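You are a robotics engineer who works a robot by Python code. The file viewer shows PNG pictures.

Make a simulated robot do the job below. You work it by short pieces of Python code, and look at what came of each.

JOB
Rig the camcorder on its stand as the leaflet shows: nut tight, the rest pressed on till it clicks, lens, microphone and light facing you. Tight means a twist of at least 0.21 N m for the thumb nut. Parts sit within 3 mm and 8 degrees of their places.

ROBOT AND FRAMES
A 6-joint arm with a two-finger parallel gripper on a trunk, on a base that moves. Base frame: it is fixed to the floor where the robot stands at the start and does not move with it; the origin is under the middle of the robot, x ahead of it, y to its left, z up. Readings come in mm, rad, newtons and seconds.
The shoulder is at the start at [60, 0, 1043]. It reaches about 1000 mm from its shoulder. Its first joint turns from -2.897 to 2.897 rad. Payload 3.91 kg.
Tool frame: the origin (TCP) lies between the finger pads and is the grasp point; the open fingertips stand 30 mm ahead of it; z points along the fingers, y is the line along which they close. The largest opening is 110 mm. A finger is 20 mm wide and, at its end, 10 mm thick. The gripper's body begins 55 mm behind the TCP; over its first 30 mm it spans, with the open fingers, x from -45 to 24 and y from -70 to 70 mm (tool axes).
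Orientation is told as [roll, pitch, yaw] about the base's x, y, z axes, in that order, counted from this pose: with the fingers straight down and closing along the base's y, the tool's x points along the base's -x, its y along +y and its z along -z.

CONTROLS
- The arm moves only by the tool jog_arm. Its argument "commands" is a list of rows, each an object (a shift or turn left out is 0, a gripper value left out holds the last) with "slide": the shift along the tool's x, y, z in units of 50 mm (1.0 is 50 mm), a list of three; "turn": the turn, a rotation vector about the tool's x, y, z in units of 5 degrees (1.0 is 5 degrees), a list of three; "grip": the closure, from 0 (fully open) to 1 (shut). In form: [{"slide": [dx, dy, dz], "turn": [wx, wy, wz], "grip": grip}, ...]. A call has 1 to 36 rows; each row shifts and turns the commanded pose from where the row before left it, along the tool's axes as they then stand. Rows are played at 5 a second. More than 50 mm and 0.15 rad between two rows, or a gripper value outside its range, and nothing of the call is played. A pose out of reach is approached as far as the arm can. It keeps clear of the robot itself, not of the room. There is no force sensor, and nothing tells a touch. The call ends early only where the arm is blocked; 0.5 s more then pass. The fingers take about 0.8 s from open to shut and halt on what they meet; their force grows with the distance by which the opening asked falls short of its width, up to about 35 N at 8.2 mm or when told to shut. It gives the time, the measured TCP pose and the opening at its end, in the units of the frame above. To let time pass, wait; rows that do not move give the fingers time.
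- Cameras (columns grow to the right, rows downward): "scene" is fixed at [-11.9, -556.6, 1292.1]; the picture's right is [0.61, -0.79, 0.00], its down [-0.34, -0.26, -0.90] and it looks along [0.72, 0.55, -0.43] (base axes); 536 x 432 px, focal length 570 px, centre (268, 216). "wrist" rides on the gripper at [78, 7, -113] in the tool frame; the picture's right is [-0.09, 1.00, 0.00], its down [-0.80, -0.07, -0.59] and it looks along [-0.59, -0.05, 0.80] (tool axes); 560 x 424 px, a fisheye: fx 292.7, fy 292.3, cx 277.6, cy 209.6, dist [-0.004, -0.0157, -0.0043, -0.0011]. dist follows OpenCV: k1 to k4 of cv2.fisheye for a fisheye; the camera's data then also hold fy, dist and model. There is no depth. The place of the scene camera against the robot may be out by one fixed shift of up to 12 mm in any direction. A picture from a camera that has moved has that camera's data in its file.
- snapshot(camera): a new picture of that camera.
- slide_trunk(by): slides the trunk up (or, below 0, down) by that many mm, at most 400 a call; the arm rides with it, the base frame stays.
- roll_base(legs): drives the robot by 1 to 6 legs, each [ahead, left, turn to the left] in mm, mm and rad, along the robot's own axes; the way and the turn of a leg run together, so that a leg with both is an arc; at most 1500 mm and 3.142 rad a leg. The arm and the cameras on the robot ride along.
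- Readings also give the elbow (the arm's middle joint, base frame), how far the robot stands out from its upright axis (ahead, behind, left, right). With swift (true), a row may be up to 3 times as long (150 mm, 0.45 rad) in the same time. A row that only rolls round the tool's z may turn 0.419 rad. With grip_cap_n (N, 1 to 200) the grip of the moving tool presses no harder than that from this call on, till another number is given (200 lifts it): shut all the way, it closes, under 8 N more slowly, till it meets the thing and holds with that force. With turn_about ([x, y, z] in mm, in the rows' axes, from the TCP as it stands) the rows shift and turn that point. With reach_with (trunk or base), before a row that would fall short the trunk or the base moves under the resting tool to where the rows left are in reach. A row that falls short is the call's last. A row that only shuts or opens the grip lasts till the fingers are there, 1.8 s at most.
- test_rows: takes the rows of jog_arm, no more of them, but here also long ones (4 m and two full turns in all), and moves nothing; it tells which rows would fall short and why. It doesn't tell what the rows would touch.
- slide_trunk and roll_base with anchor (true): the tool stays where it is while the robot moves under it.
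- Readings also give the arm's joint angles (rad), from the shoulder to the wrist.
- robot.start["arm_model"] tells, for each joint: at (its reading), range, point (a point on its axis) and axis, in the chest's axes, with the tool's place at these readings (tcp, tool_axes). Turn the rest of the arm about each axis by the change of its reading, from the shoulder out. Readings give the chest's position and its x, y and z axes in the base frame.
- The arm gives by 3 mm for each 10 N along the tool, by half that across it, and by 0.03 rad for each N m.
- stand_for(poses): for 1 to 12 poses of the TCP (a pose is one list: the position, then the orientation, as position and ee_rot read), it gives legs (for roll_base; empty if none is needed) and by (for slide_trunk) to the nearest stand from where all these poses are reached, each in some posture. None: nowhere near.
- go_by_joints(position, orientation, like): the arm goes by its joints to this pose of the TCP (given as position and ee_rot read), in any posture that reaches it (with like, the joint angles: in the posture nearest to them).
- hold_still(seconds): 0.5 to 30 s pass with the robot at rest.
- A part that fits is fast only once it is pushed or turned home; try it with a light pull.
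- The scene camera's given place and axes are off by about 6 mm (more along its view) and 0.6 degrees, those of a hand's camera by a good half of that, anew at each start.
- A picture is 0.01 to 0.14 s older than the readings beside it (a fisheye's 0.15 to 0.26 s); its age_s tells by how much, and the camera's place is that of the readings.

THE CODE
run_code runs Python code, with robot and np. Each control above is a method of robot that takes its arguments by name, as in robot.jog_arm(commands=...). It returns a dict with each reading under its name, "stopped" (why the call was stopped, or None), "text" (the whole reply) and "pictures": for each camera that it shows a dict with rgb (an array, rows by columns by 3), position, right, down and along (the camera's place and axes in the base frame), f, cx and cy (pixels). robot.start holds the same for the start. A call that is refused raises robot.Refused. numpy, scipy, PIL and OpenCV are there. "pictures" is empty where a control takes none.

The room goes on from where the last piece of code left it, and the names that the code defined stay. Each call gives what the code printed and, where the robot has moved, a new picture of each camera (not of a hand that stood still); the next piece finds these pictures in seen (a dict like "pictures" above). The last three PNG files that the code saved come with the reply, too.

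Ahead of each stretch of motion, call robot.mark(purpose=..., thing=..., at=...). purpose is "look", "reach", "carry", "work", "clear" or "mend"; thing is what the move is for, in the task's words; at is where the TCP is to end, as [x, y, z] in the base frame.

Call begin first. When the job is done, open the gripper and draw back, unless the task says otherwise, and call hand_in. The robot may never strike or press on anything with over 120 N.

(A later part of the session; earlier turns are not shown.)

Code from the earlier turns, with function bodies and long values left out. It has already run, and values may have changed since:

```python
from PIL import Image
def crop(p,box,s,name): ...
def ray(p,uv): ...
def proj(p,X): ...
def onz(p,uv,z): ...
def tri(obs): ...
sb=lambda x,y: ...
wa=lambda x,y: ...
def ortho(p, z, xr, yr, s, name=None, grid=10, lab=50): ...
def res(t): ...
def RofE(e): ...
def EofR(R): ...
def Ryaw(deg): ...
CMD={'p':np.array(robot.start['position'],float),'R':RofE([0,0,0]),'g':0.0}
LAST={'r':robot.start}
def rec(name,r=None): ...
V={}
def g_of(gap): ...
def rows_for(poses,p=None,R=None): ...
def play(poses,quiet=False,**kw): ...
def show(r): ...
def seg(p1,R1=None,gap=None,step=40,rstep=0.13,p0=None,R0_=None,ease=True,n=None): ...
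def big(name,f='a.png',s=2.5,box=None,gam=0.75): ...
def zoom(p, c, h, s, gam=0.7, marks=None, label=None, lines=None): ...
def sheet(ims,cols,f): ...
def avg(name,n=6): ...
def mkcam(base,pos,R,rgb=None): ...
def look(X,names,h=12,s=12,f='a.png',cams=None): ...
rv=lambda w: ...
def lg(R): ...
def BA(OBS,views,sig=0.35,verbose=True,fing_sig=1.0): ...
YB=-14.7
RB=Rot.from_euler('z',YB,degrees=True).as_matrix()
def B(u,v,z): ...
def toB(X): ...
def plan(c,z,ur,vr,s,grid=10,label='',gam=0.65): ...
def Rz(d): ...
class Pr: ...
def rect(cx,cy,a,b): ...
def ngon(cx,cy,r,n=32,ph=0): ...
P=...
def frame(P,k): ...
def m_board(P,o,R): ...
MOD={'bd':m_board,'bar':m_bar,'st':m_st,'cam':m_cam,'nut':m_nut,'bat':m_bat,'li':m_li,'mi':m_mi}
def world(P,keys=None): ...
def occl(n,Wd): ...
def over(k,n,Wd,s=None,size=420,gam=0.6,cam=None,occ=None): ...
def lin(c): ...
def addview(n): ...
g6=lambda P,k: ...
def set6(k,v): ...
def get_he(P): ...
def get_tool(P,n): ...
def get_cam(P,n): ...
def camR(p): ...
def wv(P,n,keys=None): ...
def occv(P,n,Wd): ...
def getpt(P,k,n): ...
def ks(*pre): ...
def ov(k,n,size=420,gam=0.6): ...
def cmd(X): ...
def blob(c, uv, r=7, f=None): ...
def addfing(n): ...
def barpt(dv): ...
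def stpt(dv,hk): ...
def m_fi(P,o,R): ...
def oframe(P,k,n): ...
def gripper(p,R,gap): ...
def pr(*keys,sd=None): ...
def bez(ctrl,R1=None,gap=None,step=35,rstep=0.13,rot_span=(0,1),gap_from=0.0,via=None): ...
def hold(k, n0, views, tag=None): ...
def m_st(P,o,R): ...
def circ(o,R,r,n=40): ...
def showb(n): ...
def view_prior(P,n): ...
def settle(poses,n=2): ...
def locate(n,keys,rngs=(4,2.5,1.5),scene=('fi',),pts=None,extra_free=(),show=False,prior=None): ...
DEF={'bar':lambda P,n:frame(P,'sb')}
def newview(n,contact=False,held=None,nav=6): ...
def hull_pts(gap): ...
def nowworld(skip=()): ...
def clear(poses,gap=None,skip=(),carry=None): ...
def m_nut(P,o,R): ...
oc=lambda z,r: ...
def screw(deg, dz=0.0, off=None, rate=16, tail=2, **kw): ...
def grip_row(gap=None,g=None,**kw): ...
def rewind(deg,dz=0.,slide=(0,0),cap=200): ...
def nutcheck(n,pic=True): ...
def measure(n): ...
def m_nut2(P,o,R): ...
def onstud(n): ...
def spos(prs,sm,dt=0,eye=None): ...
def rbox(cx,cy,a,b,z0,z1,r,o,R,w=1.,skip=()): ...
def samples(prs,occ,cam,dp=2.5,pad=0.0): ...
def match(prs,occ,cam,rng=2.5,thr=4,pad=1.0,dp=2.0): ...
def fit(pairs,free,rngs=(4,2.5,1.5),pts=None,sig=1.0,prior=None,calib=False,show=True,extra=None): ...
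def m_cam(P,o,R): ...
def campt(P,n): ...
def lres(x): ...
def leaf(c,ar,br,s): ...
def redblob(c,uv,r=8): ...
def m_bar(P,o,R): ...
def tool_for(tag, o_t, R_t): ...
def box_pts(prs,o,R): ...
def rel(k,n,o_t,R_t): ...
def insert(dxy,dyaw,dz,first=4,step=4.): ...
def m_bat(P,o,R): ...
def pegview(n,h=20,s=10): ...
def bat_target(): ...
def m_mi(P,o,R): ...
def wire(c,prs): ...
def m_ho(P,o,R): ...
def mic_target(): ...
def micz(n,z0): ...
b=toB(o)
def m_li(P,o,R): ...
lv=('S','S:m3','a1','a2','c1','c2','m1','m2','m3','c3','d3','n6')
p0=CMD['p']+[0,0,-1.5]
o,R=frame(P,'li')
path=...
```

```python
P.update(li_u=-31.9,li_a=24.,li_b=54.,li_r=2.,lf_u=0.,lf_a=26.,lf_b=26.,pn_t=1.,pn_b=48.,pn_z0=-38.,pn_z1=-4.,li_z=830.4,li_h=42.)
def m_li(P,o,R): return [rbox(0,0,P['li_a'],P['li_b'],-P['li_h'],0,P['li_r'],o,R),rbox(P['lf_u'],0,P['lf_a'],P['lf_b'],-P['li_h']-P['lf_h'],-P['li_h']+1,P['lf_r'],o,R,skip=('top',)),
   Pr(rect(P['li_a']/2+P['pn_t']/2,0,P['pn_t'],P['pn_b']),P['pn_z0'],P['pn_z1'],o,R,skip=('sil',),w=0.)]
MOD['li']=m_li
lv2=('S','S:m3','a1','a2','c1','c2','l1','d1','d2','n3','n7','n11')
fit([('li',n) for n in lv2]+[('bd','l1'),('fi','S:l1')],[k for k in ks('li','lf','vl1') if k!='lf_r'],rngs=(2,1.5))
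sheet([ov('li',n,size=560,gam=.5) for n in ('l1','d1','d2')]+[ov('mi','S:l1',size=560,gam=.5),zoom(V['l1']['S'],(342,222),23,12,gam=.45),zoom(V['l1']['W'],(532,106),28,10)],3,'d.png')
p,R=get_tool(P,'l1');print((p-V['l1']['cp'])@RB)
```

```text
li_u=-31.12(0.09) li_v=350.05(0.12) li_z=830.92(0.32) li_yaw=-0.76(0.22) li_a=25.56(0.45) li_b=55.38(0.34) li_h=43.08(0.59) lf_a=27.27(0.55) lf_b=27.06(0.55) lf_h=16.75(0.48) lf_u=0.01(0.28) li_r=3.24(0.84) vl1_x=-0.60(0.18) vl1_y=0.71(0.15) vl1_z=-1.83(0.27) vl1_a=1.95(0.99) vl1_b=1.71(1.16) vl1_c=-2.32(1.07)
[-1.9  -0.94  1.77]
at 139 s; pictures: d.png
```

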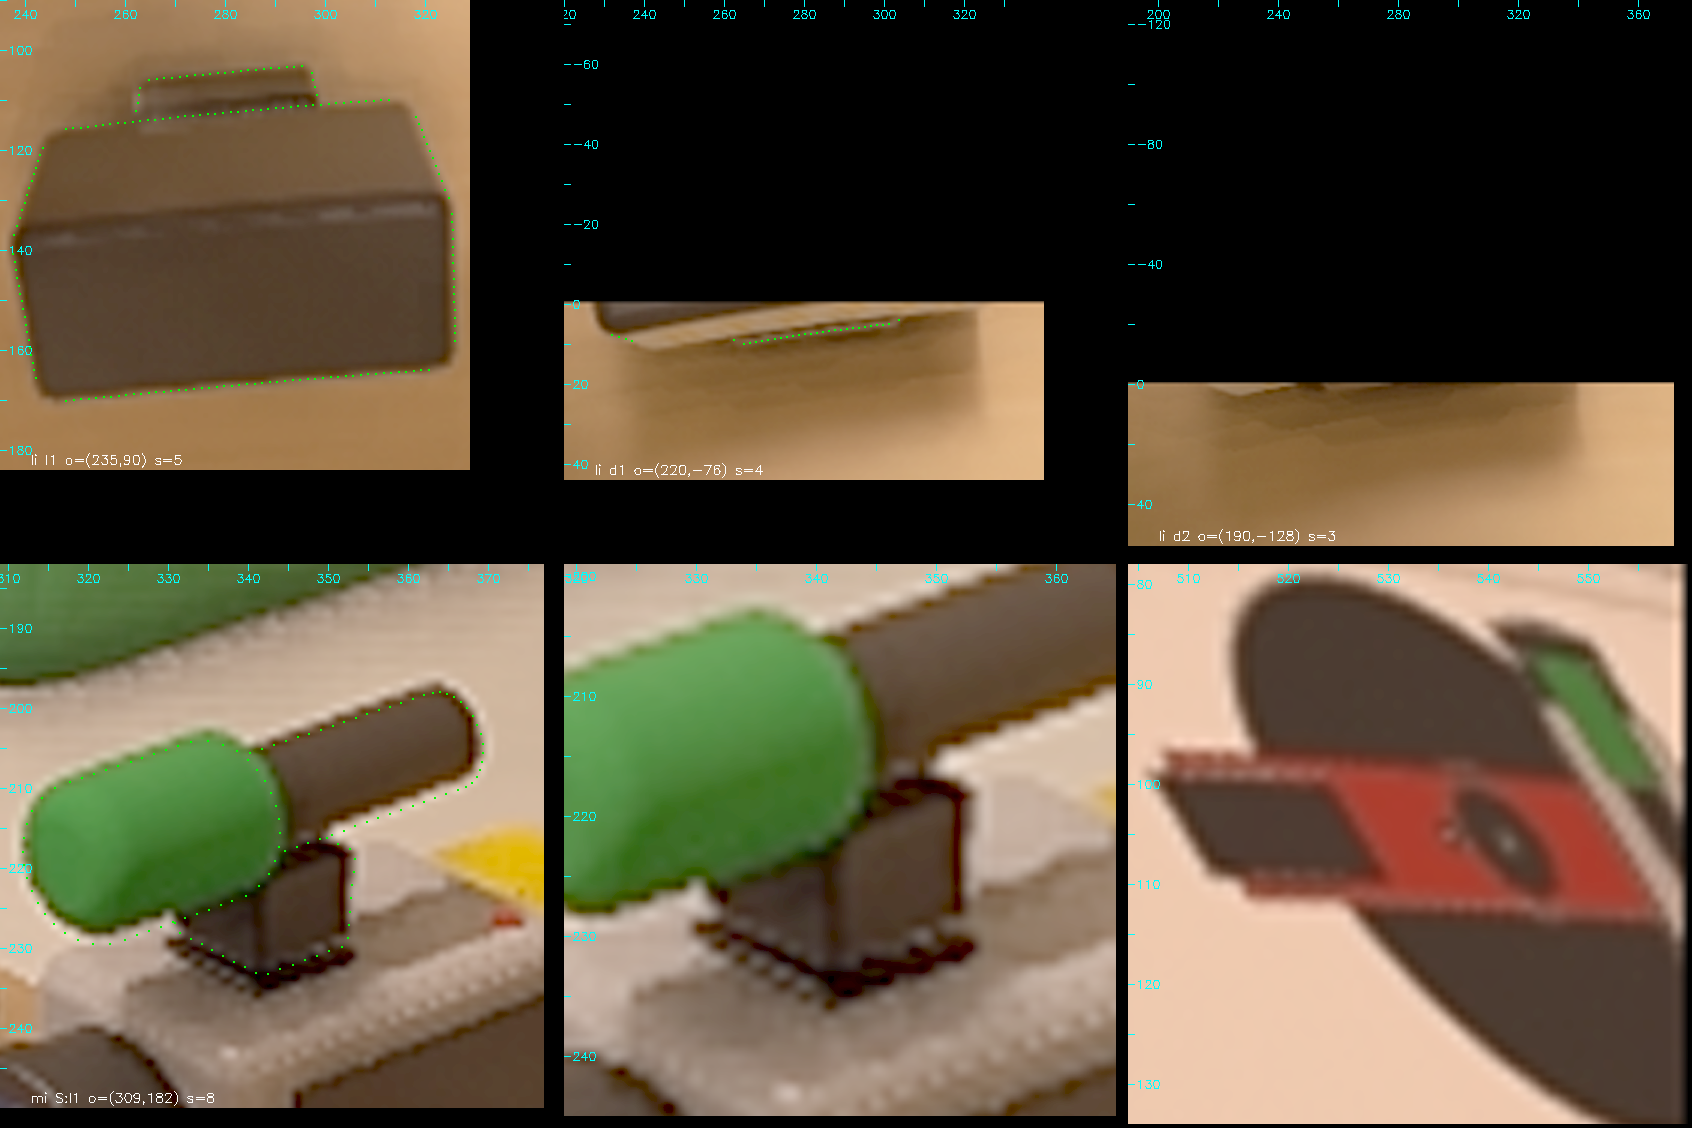

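```python
def prof(n,x0,x1,y0,y1,ch=None):
    I=V[n]['S']['rgb'].astype(float)[y0:y1,x0:x1].mean(1);return I
def edge(n,x0,x1,y0,y1,f):
    v=f(V[n]['S']['rgb'].astype(float)[y0:y1,x0:x1]);v=(v-v[:2].mean(0))/(v[-2:].mean(0)-v[:2].mean(0));return y0+(1-v.clip(0,1)).sum(0).mean()
red=lambda I:I[...,0]
for n in ('m4','m5','m6','m7','l1'):
    print(n,'foam top %.2f'%edge(n,318,326,201,214,red),'foam bottom %.2f'%edge(n,314,317,219,231,red),'barrel end bottom %.2f'%edge(n,365,367,205,215,red),'barrel end top %.2f'%edge(n,367,369,192,204,red))
sheet([zoom(V[n]['S'],(342,217),(32,22),9,gam=.5,label=n) for n in ('m5','m6','m7','l1')],2,'a.png')
```

```text
m4 foam top 205.60 foam bottom 222.72 barrel end bottom 209.54 barrel end top 197.71
m5 foam top 207.84 foam bottom 225.48 barrel end bottom 209.81 barrel end top 200.13
m6 foam top 208.62 foam bottom 226.12 barrel end bottom 210.84 barrel end top 201.05
m7 foam top 208.60 foam bottom 225.84 barrel end bottom 210.87 barrel end top 201.01
l1 foam top 207.81 foam bottom 225.55 barrel end bottom 209.78 barrel end top 200.17
at 139 s; pictures: a.png
```

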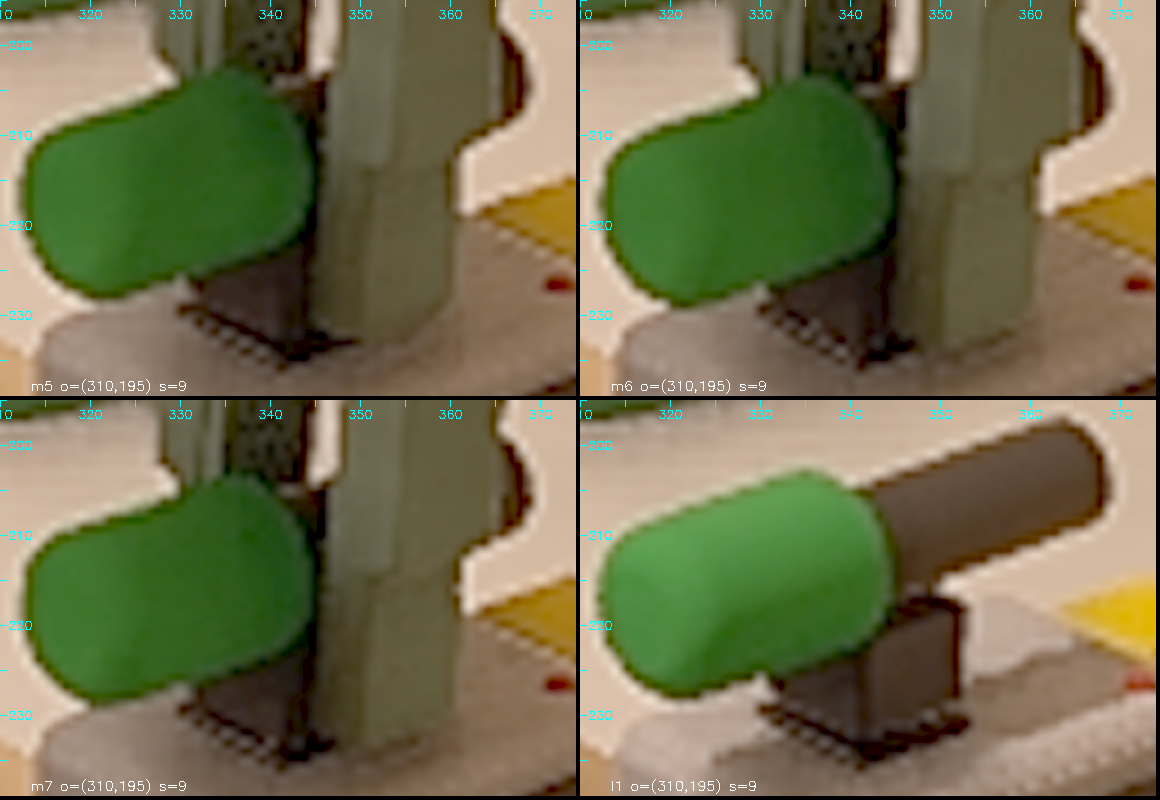

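```python
blue=lambda I:I[...,2]
print('battery')
for n in ('d4','d5','d6','m1','m2','m4','m6','l1'):
    print(n,'top far-left edge %.2f'%edge(n,367,373,211,221,blue),'top far-right edge %.2f'%edge(n,378,384,212,223,blue))
print('camcorder')
for n in ('c4','c5','c6','c7','d1','d3','d5','d6','m1','m6','l1'):
    print(n,'lens top %.2f'%edge(n,305,311,236,247,red),'lens bottom %.2f'%edge(n,311,317,272,283,red),'shelf bottom %.2f'%edge(n,383,388,258,268,red))
sheet([zoom(V[n]['S'],(378,240),(22,32),9,gam=.5,label=n) for n in ('d5','d6','m1','l1')],4,'a.png')
sheet([zoom(V[n]['S'],(342,228),(15,12),24,gam=.4,label=n) for n in ('m5','m6','m1','l1')],2,'b.png')
```

```text
battery
code78:5: RuntimeWarning: divide by zero encountered in divide
  v=f(V[n]['S']['rgb'].astype(float)[y0:y1,x0:x1]);v=(v-v[:2].mean(0))/(v[-2:].mean(0)-v[:2].mean(0));return y0+(1-v.clip(0,1)).sum(0).mean()
code78:5: RuntimeWarning: invalid value encountered in divide
  v=f(V[n]['S']['rgb'].astype(float)[y0:y1,x0:x1]);v=(v-v[:2].mean(0))/(v[-2:].mean(0)-v[:2].mean(0));return y0+(1-v.clip(0,1)).sum(0).mean()
d4 top far-left edge nan top far-right edge 213.82
d5 top far-left edge nan top far-right edge 217.82
d6 top far-left edge 215.32 top far-right edge 217.77
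m1 top far-left edge 216.28 top far-right edge 217.95
m2 top far-left edge 216.29 top far-right edge 217.97
m4 top far-left edge 216.29 top far-right edge 217.82
m6 top far-left edge 216.20 top far-right edge 217.82
l1 top far-left edge 216.28 top far-right edge 217.91
camcorder
c4 lens top 239.77 lens bottom 273.79 shelf bottom 260.82
c5 lens top 243.07 lens bottom 277.61 shelf bottom 261.55
c6 lens top 243.01 lens bottom 277.49 shelf bottom 261.56
c7 lens top 243.02 lens bottom 277.56 shelf bottom 261.56
d1 lens top 242.35 lens bottom 277.55 shelf bottom 261.55
d3 lens top 243.03 lens bottom 277.53 shelf bottom 261.55
d5 lens top 243.00 lens bottom 277.45 shelf bottom 261.59
d6 lens top 243.09 lens bottom 277.54 shelf bottom 261.54
m1 lens top 242.27 lens bottom 277.55 shelf bottom 261.59
m6 lens top 243.16 lens bottom 277.63 shelf bottom 261.53
l1 lens top 242.92 lens bottom 277.56 shelf bottom 261.55
at 139 s; pictures: a.png, b.png
```

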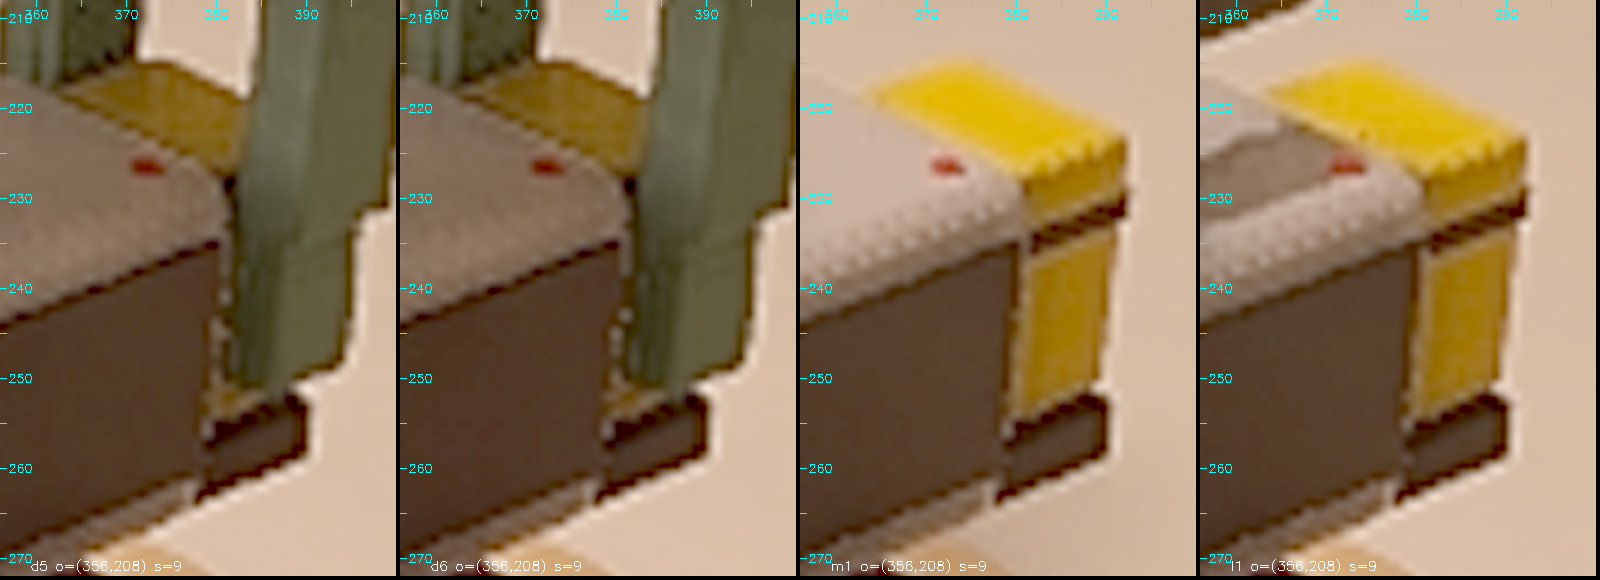

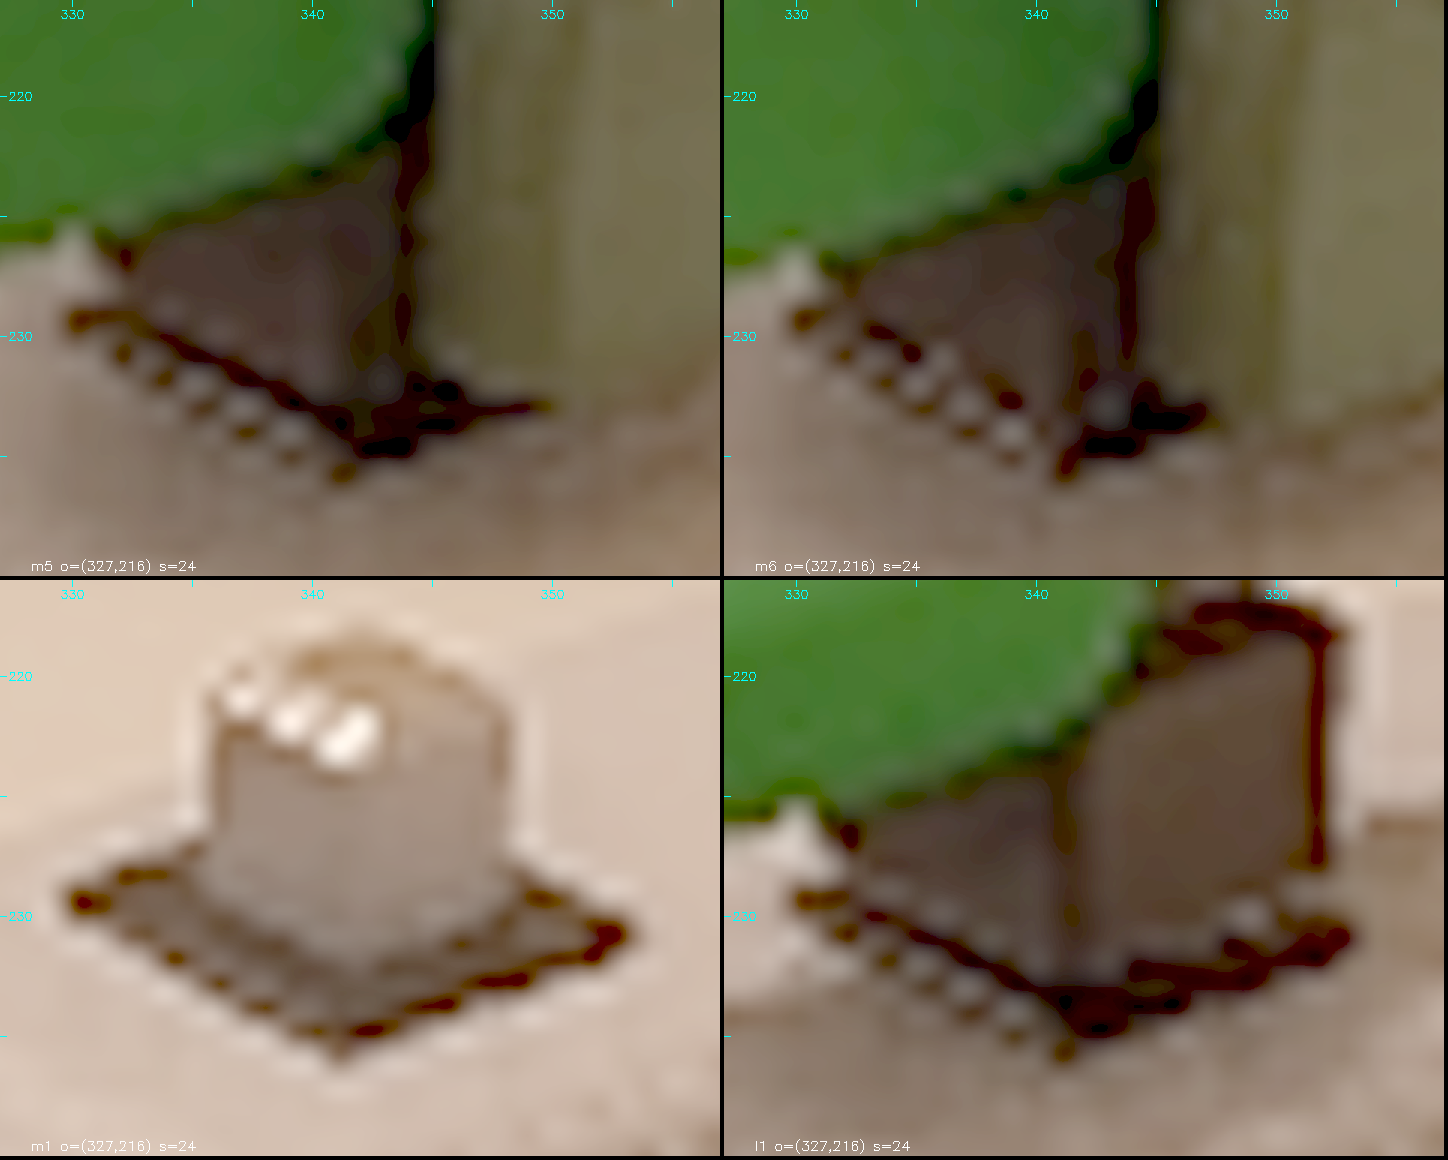

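```python
P['smi_z']+=1.25
fit([('mi','S:l1')],['smi_z'],rngs=(2,1.5))
o,R=frame(P,'sc2');FOOT=o+R@[P['sh_u'],0,0];print(toB(FOOT))
Gm=FOOT+R@[3.3,0,0];Gm[2]=979.3
robot.mark(purpose='mend',thing='microphone',at=Gm.tolist())
CO=RB@np.array([-0.6,-1.2,1.7])
p0=CMD['p'];pe=cmd(np.r_[Gm[:2],1022])
path=bez([p0+[0,0,140],pe+RB@[-5,90,55],pe+[0,0,30],pe],R1=Ryaw(YB+P['sc2_yaw']),gap=42,step=44,gap_from=0.35)
clear(path);print(len(path),[toB(q[0]).round().tolist() for q in path])
r=play(settle(path))
newview('r1')
locate('r1',['bd','st','bar','nut','cam','bat'],scene=('fi',))
fit([('mi','r1'),('mi','S:r1'),('mi','S:l1')],ks('smi'),rngs=(2,1.5))
rel('mi','r1',*mic_target())
sheet([ov('mi','r1',size=800),ov('cam','r1',size=800)],2,'e.png')
```

```text
smi_z=971.67(0.23)
[-12.37  75.74 941.79]
clearance {'bd': (90.3, 1), 'bar': (99.4, 12), 'st': (102.3, 12), 'cam': (35.9, 12), 'nut': (93.7, 12), 'bat': (57.4, 12), 'li': (32.8, 1), 'mi': (20.6, 12)}
12 [[-30.0, 349.0, 899.0], [-29.0, 344.0, 922.0], [-28.0, 332.0, 950.0], [-27.0, 311.0, 979.0], [-24.0, 282.0, 1004.0], [-21.0, 247.0, 1024.0], [-18.0, 209.0, 1037.0], [-15.0, 171.0, 1045.0], [-12.0, 136.0, 1047.0], [-10.0, 106.0, 1043.0], [-9.0, 84.0, 1033.0], [-8.0, 77.0, 1020.0]]
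t 142.6 pos [595.0, -222.2, 1022.2] rpy [  0.29  -0.06 -14.78] gap 42.3 err [-0.43 -1.06  1.9 ] mrad [ 4.58 -2.25  2.13] q7 -0.026
r1 tool(B) [  -9.21   75.8  1021.93] minus cmd [-0.74 -1.14  1.63] mrad [ 4.55 -0.26  0.55]
smi_u=-31.13(0.22) smi_v=76.30(0.14) smi_z=971.33(0.19) smi_yaw=-0.05(0.21)
mi minus target (B): pos [-0.11  0.49  2.82] deg [0.   0.   0.15]
at 143 s; pictures: scene, wrist, e.png
```

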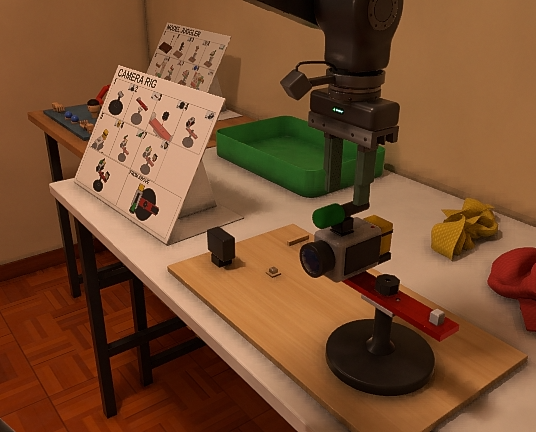

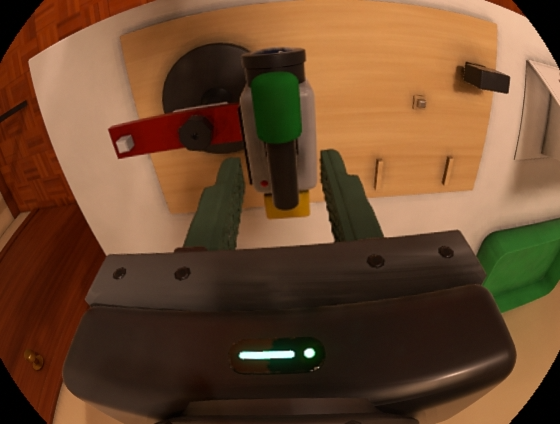

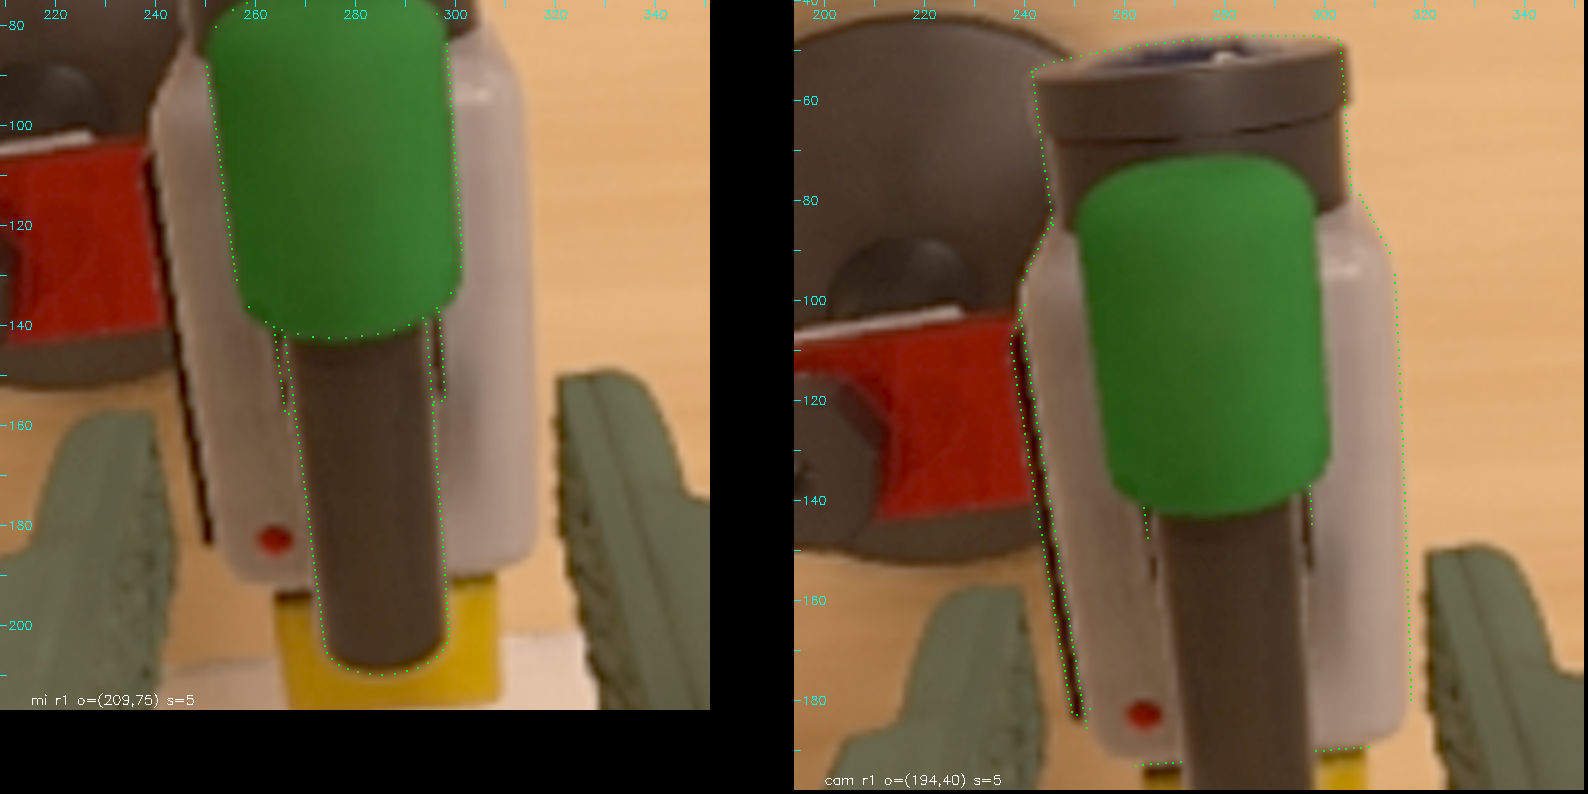

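```python
CO=RB@np.array([-0.7,-1.2,1.7])
path=seg(cmd(Gm+RB@[0,0.2,0]),Ryaw(YB+P['sc2_yaw']+0.05),step=20)
clear(path)
r=play(settle(path))
newview('r2')
locate('r2',['bd','st','bar','nut','cam','bat','mi'],scene=('fi',))
r=play([(CMD['p'],CMD['R'],1.0)])
newview('r3',contact=True)
locate('r3',['bd','st','bar','nut','cam','bat'],scene=('fi',))
def micy(n): print(n,'foam top %.2f'%edge(n,318,326,201,214,red),'barrel end top %.2f'%edge(n,367,369,192,204,red),' (1.2 mm high: 207.82, 200.15; pressed: 208.61, 201.03)')
micy('r3')
r=play(settle([(CMD['p']+[0,0,2.2],CMD['R'],None)]))
newview('r4',contact=True)
locate('r4',['bd','st','bar','nut','cam','bat'],scene=('fi',));micy('r4')
```

```text
clearance {'bd': (179.1, 3), 'bar': (56.7, 3), 'st': (59.6, 3), 'cam': (9.2, 3), 'nut': (51.0, 3), 'bat': (42.0, 2), 'li': (206.6, 3), 'mi': (10.1, 2)}
t 143.6 pos [596.1, -221.2, 978.9] rpy [  0.29  -0.06 -14.78] gap 42.3 err [ 0.52 -0.23  1.3 ] mrad [ 4.58 -2.25  1.26] q7 -0.026
r2 tool(B) [ -9.01  76.28 979.19] minus cmd [-0.64 -0.85  1.59] mrad [ 5.34  0.37 -0.07]
t 144.7 pos [596.3, -221.4, 979.2] rpy [  0.29   0.06 -14.78] gap 20.9 err [ 0.72 -0.43  1.6 ] mrad [ 5.09 -0.31  1.25] q7 -0.024
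r3 tool(B) [ -8.89  76.18 979.61] minus cmd [-0.52 -0.95  2.01] mrad [4.18 2.   0.23]
r3 foam top 207.62 barrel end top 200.37  (1.2 mm high: 207.82, 200.15; pressed: 208.61, 201.03)
t 145.4 pos [594.8, -223.3, 981.7] rpy [  0.29  -0.06 -14.78] gap 20.9 err [-0.78 -2.33  1.9 ] mrad [ 4.58 -2.25  1.26] q7 -0.026
r4 tool(B) [ -9.02  76.09 981.15] minus cmd [-0.65 -1.04  1.35] mrad [ 5.06 -0.06  0.57]
r4 foam top 206.65 barrel end top 199.32  (1.2 mm high: 207.82, 200.15; pressed: 208.61, 201.03)
at 145 s; pictures: scene, wrist
```

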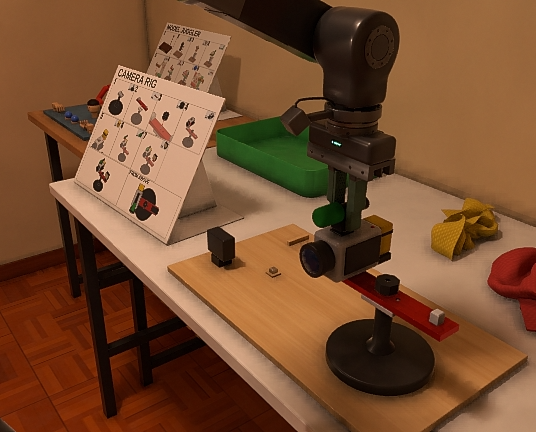

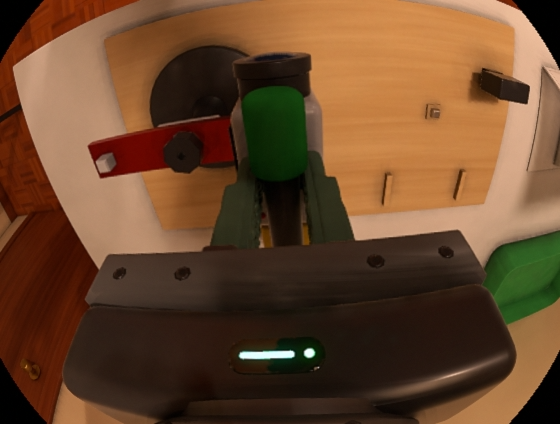

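```python
print(CMD, toB(CMD['p']))
print({k:round(float(v),2) for k,v in P.items() if k.startswith(('mi','smi','li','lp','sb','sc2','sh','hmi'))})
```

```text
{'p': array([ 595.58, -220.97,  979.8 ]), 'R': array([[-0.97,  0.26,  0.  ],
       [ 0.26,  0.97,  0.  ],
       [ 0.  ,  0.  , -1.  ]]), 'g': 1.0} [ -8.37  77.13 979.8 ]
{'lp_v': -79.97, 'lp_a': 11.93, 'lp_b': 11.84, 'lp_h': 13.68, 'sh_u': -12.04, 'sh_a': 23.52, 'sh_h': 1.61, 'li_u': -31.12, 'li_v': 350.05, 'li_z': 830.92, 'li_yaw': -0.76, 'li_a': 25.56, 'li_b': 55.38, 'li_h': 43.08, 'mi_u': 1.63, 'mi_v': 264.76, 'mi_z': 800.75, 'mi_yaw': -0.13, 'mi_r': 8.56, 'mi_e': 59.73, 'sb_u': -0.44, 'sb_v': -0.35, 'sb_yaw': -0.03, 'sb_z': 879.71, 'sh_v': 0.12, 'sc2_u': -0.33, 'sc2_v': 75.7, 'sc2_z': 941.79, 'sc2_yaw': -0.2, 'sbt_u': 56.71, 'sbt_v': 75.45, 'sbt_z': 937.19, 'sbt_yaw': -0.3, 'hmi_x': 23.11, 'hmi_y': -0.08, 'hmi_z': 7.0, 'hmi_a': 0.0, 'hmi_b': 0.0, 'hmi_c': 0.0, 'smi_u': -31.13, 'smi_v': 76.3, 'smi_z': 971.33, 'smi_yaw': -0.05, 'li_r': 3.24}
at 145 s; pictures: none, as the robot has not moved
```

```python
print(list(V.keys()))
print({k:round(float(v),2) for k,v in P.items() if k.startswith(('mb_','mf_','mp','sp','sh','pg'))})
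big('r4','a.png',s=2.2)
s=robot.snapshot(camera='scene')
print(s.keys())
im=V['r4']['S']['rgb']
Image.fromarray(im).resize((536*2,432*2),Image.LANCZOS).save('b.png')
print(LAST['r']['text'])
import os
print([f for f in os.listdir('.') if f.endswith('.png')])
```

```text
['start', 'a1', 'a2', 'a3', 'a4', 'a5', 'a6', 'a7', 'b1', 'b2', 'a1s', 'a2s', 'a3s', 'a4s', 'a5s', 'b3', 'b4', 'b5', 'n1', 'n2', 'n3', 'n4', 'n5', 'n6', 'n7', 'n8', 'n9', 'n9b', 'n10', 'n11', 'n12', 'n13', 'n14', 'n15', 'n16', 'n17', 'n18', 'n19', 'n20', 'n21', 'n22', 'n23', 'n24', 'n25', 'n26', 'n27', 'n28', 'n29', 'n30', 'n31', 'n32', 'c1', 'c2', 'c3', 'c4', 'c5', 'c6', 'c7', 'd1', 'd2', 'd3', 'd4', 'd5', 'd6', 'm1', 'm2', 'm3', 'm4', 'm5', 'm6', 'm7', 'l1', 'r1', 'r2', 'r3', 'r4']
{'sh_u': -12.04, 'sh_a': 23.52, 'sh_h': 1.61, 'mp_a': 12.22, 'mp_h': 13.72, 'mf_r': 13.39, 'mf_0': -27.05, 'mf_1': 11.16, 'mb_a': 19.73, 'mb_b': 20.94, 'mb_z': -8.05, 'mb_h': 17.08, 'sh_v': 0.12, 'mp_r': 1.0, 'mb_u': 18.65, 'mf_c': 6.02}
dict_keys(['stopped', 'text', 'taken', 'pictures'])
time_s: 145.4
position: [594.8, -223.3, 981.7]
ee_rot: [0.005, -0.001, -0.258]
finger_gap: 20.9
joint angles: [0.281, 0.782, 0.0, 1.22, 0.003, 1.14, -0.026]
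elbow: [317.1, -72.5, 1381.0]
joints allow a turn about the tool's z of: [2.967, -2.967]
trunk travel left (down, up): [-458.0, 82.0]
robot x, y, heading: [-4.2, 0.7, 0.003]
stands out: [663.0, 280.0, 280.0, 283.0]
chest position: [1.6, -1.8, 1042.2]
chest axes: [[1.0, 0.0001, -0.0018], [-0.0001, 1.0, 0.0009], [0.0018, -0.0009, 1.0]]
['a.png', 'c.png', 'd.png', 'e.png', 'b.png']
at 145 s; pictures: a.png, b.png
```

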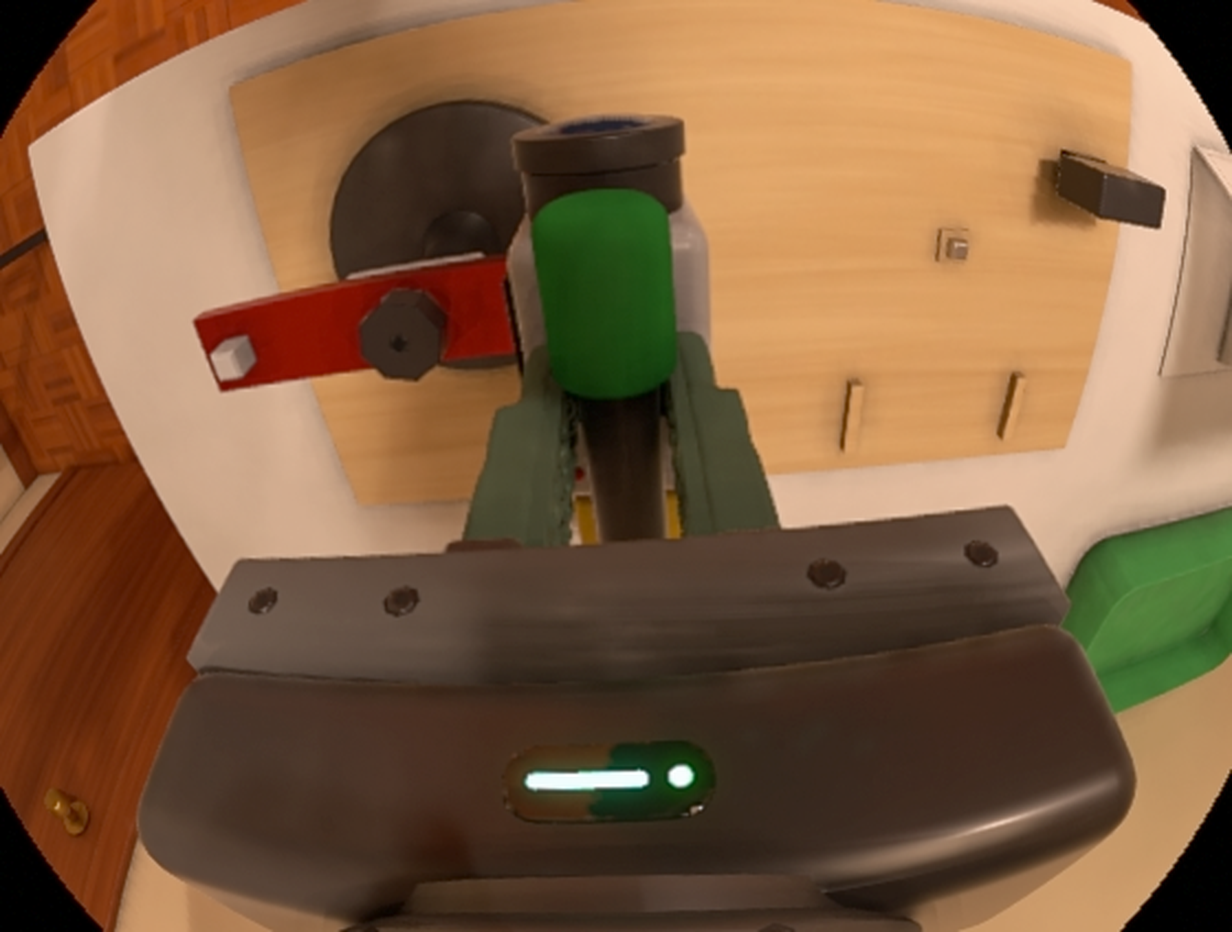

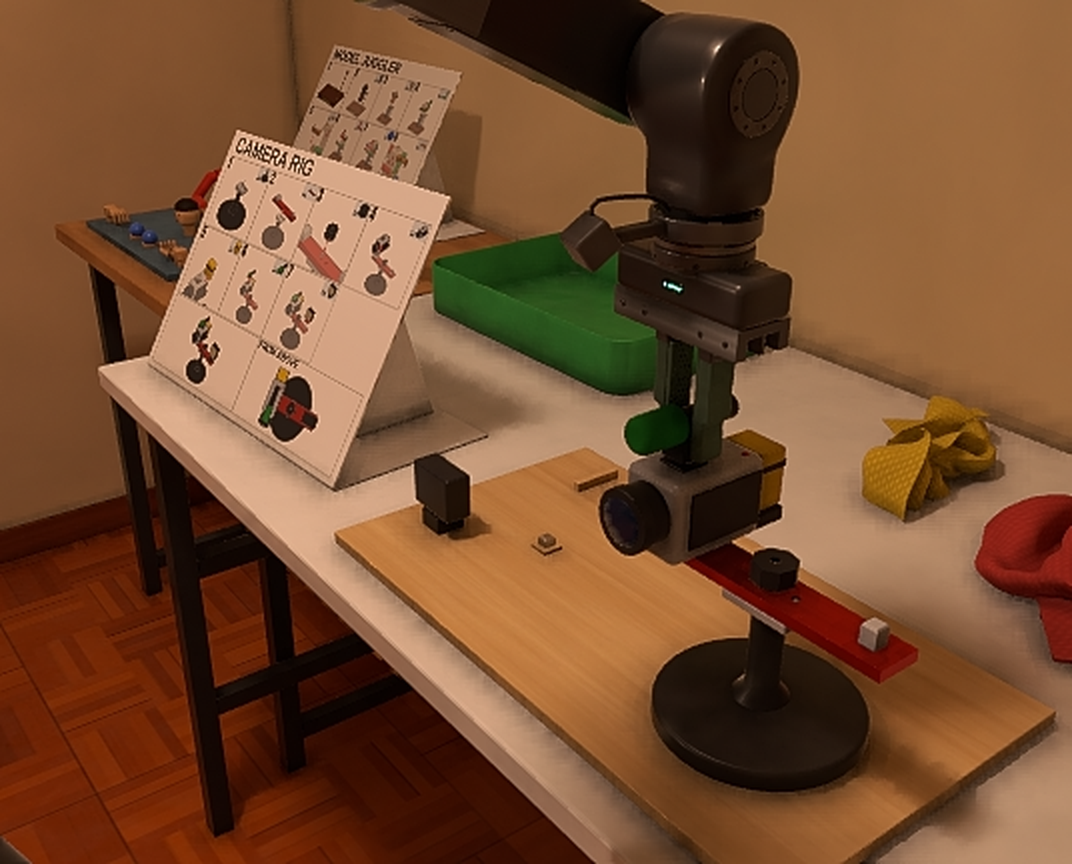

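```python
for n in ['c3','c4','c5','c6','c7','d3','d4','d5','d6','m2','m3','m4','m5','m6','m7','l1','r1','r2','r3','r4']:
    try:
        p,R=get_tool(P,n)
        print(n,'cmd',toB(V[n]['cp']),'tool',toB(p),'diff',(p-V[n]['cp'])@RB,'mrad',1000*lg(R@V[n]['cR'].T)@RB, V[n].get('gap'))
    except Exception as e: print(n,e)
print(V['r4'].keys())
for n in ['m4','m5','m6','m7','l1','r1','r2','r3','r4']: micy(n)
```

```text
c3 cmd [  0.48  75.05 951.66] tool [ -0.33  73.7  953.01] diff [-0.81 -1.35  1.35] mrad [ 2.14 -1.72 -1.92] 54.8
c4 cmd [ -0.02  75.5  936.16] tool [ -0.75  73.75 937.68] diff [-0.73 -1.76  1.52] mrad [ 3.61 -2.73 -3.68] 54.8
c5 cmd [ -0.02  75.5  922.16] tool [ -0.71  74.08 931.37] diff [-0.69 -1.43  9.21] mrad [-0.93  0.02 -3.59] 54.8
c6 cmd [ -0.02  75.5  931.66] tool [ -0.58  74.05 931.41] diff [-0.56 -1.45 -0.25] mrad [-0.32  1.91 -3.86] 54.8
c7 cmd [ -0.02  75.5  930.26] tool [ -0.34  73.84 932.75] diff [-0.32 -1.67  2.49] mrad [-0.3   2.36  1.3 ] 69.7
d3 cmd [ 60.26  75.67 953.88] tool [ 59.41  74.29 955.33] diff [-0.86 -1.38  1.45] mrad [ 3.17  1.55 -1.72] 37.6
d4 cmd [ 57.36  76.63 936.88] tool [ 56.46  75.22 938.85] diff [-0.89 -1.41  1.97] mrad [ 4.89  0.55 -3.06] 37.6
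d5 cmd [ 57.36  76.63 923.38] tool [ 56.58  75.48 931.92] diff [-0.77 -1.14  8.54] mrad [ 0.7   2.98 -3.  ] 37.6
d6 cmd [ 57.36  76.63 932.08] tool [ 56.63  75.35 931.99] diff [-0.73 -1.28 -0.09] mrad [ 2.55  2.86 -3.33] 37.6
m2 cmd [ 26.43 264.81 803.  ] tool [ 25.22 264.41 804.26] diff [-1.21 -0.4   1.26] mrad [1.54 4.6  3.46] 21.1
m3 cmd [ -6.48  76.84 998.16] tool [  -6.26   75.81 1000.01] diff [ 0.21 -1.04  1.85] mrad [1.27 5.74 1.35] 21.1
m4 cmd [ -7.53  76.89 976.67] tool [ -7.42  75.5  978.46] diff [ 0.11 -1.38  1.79] mrad [2.19 2.51 2.47] 21.1
m5 cmd [ -7.53  77.14 977.17] tool [ -8.43  76.09 978.41] diff [-0.9  -1.05  1.24] mrad [2.72 2.49 2.04] 21.1
m6 cmd [ -7.53  77.14 967.17] tool [ -8.21  75.9  977.07] diff [-0.68 -1.24  9.9 ] mrad [1.58 5.93 2.72] 21.1
m7 cmd [ -7.53  77.14 977.17] tool [ -8.03  75.89 977.09] diff [-0.5  -1.24 -0.08] mrad [1.19 9.46 2.17] 21.1
l1 cmd [-29.9  349.91 883.7 ] tool [-31.8  348.97 885.47] diff [-1.9  -0.94  1.77] mrad [0.43 1.16 0.1 ] 74.1
r1 cmd [  -8.47   76.93 1020.3 ] tool [  -9.21   75.8  1021.93] diff [-0.74 -1.14  1.63] mrad [ 4.55 -0.26  0.55] 42.3
r2 cmd [ -8.37  77.13 977.6 ] tool [ -9.01  76.28 979.19] diff [-0.64 -0.85  1.59] mrad [ 5.34  0.37 -0.07] 42.3
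r3 cmd [ -8.37  77.13 977.6 ] tool [ -8.89  76.18 979.61] diff [-0.52 -0.95  2.01] mrad [4.18 2.   0.23] 20.9
r4 cmd [ -8.37  77.13 979.8 ] tool [ -9.02  76.09 981.15] diff [-0.65 -1.04  1.35] mrad [ 5.06 -0.06  0.57] 20.9
dict_keys(['name', 'W', 'S', 'p', 'R', 'gap', 'q', 'cp', 'cR', 'r', 'contact', 'Wr'])
m4 foam top 205.60 barrel end top 197.71  (1.2 mm high: 207.82, 200.15; pressed: 208.61, 201.03)
m5 foam top 207.84 barrel end top 200.13  (1.2 mm high: 207.82, 200.15; pressed: 208.61, 201.03)
m6 foam top 208.62 barrel end top 201.05  (1.2 mm high: 207.82, 200.15; pressed: 208.61, 201.03)
m7 foam top 208.60 barrel end top 201.01  (1.2 mm high: 207.82, 200.15; pressed: 208.61, 201.03)
l1 foam top 207.81 barrel end top 200.17  (1.2 mm high: 207.82, 200.15; pressed: 208.61, 201.03)
r1 foam top 207.73 barrel end top 201.11  (1.2 mm high: 207.82, 200.15; pressed: 208.61, 201.03)
r2 foam top 207.55 barrel end top 195.00  (1.2 mm high: 207.82, 200.15; pressed: 208.61, 201.03)
r3 foam top 207.62 barrel end top 200.37  (1.2 mm high: 207.82, 200.15; pressed: 208.61, 201.03)
r4 foam top 206.65 barrel end top 199.32  (1.2 mm high: 207.82, 200.15; pressed: 208.61, 201.03)
at 145 s; pictures: none, as the robot has not moved
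```

```python
robot.mark(purpose='mend',thing='microphone',at=[float(x) for x in B(-9.0,76.0,996.5)])
r=play(settle(seg(CMD['p']+[0,0,15.2],step=8)))
newview('r5')
big('r5','a.png',s=2.2)
S=V['r5']['S']
sheet([zoom(V['r4']['S'],(345,215),45,6),zoom(S,(345,215),45,6)],2,'b.png')
```

```text
t 146.8 pos [594.7, -223.2, 996.6] rpy [  0.29   0.11 -14.73] gap 20.9 err [-0.88 -2.23  1.6 ] mrad [5.34 0.66 2.25] q7 -0.024
at 147 s; pictures: scene, wrist, a.png, b.png
```

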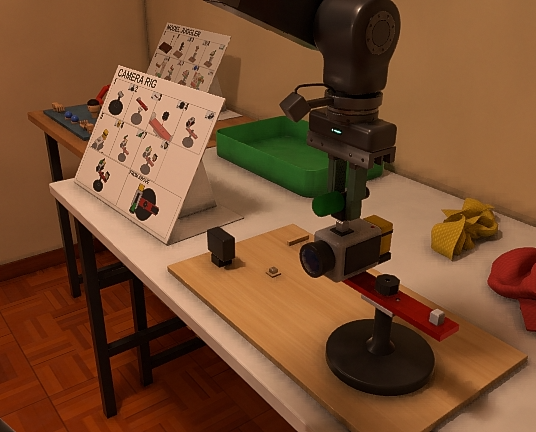

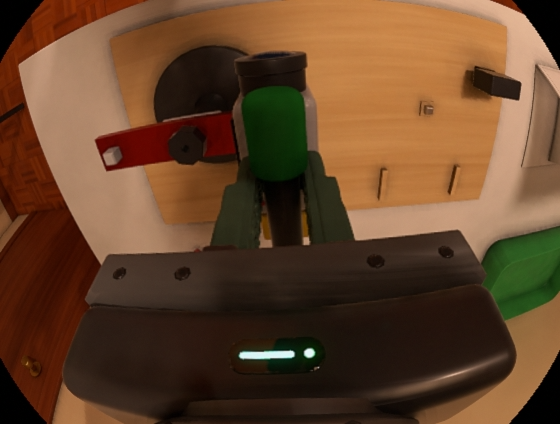

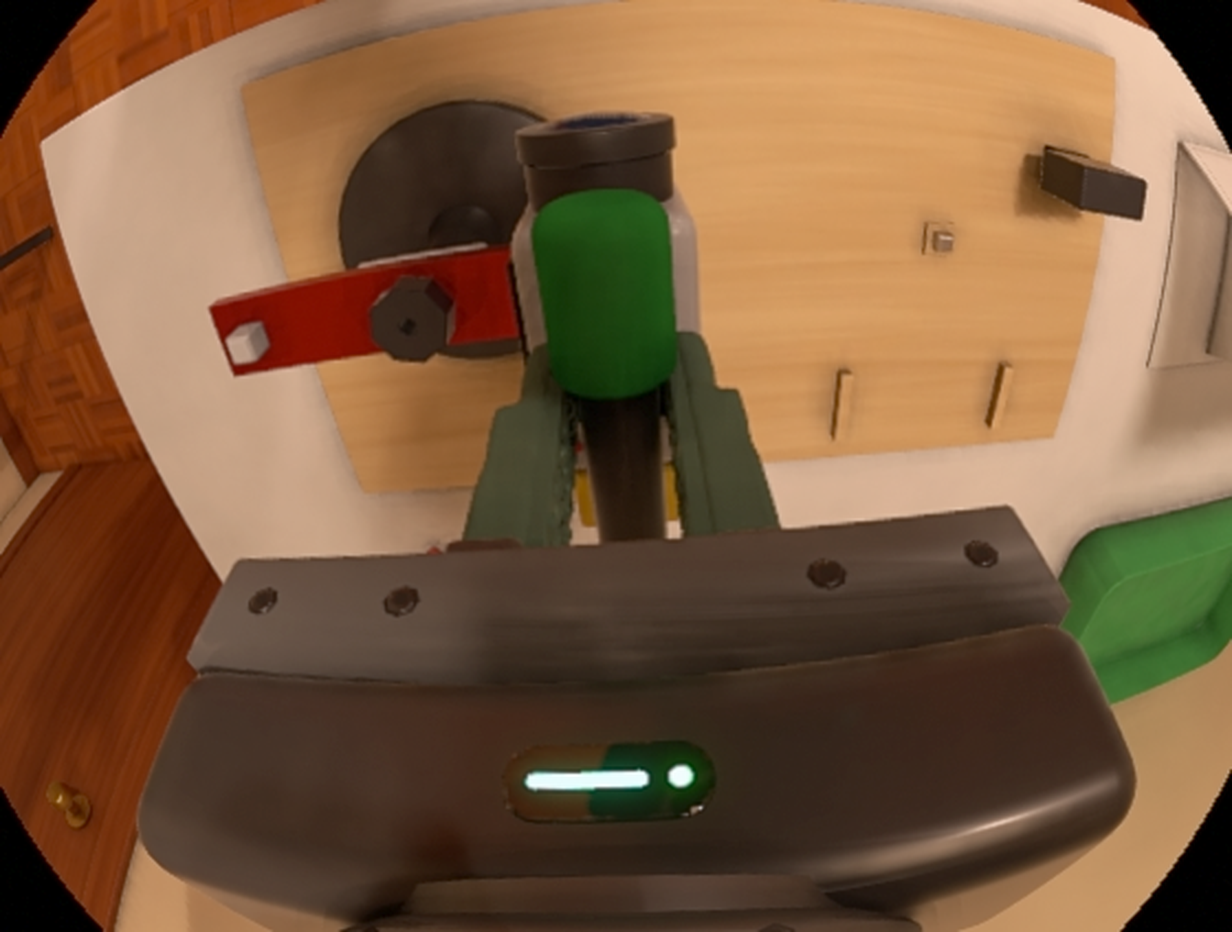

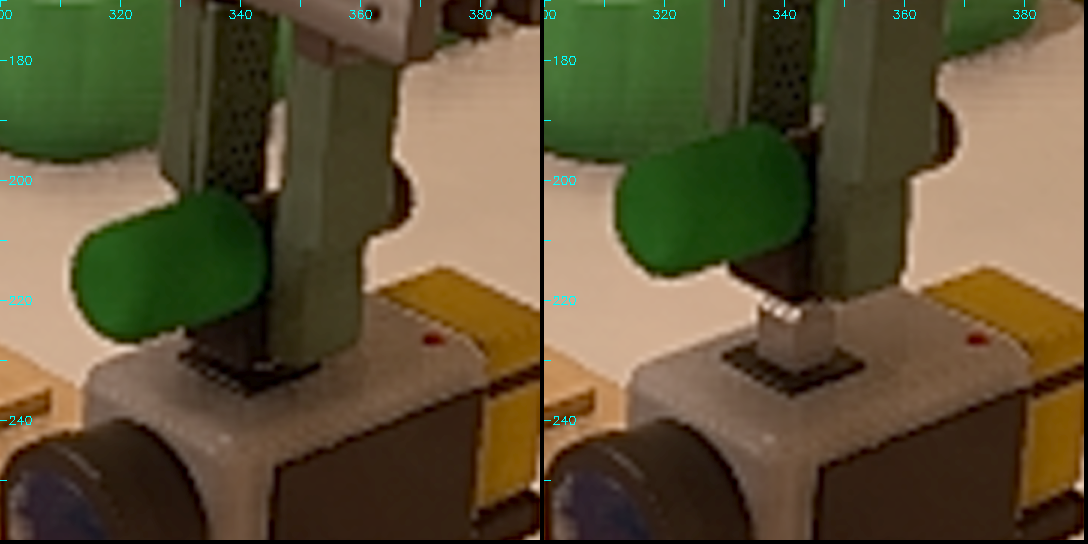

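```python
hold('mi','r3',['r4','r5','S:r4','S:r5'] if False else ['r4','r5'],tag='hm2')
print(g6(P,'hm2'))
sd=locate('r5',['bd','st','bar','nut','cam'],scene=('fi',))
sheet([ov('mi','r5'),ov('mi','S:r5'),ov('cam','S:r5'),ov('mi','S:r4')],2,'a.png')
```

```text
[22.22  0.03  8.32  0.    0.    0.  ]
r5 tool(B) [ -9.36  77.08 996.33] minus cmd [-0.99 -0.05  1.33] mrad [6.11 2.28 0.58]
at 147 s; pictures: a.png
```

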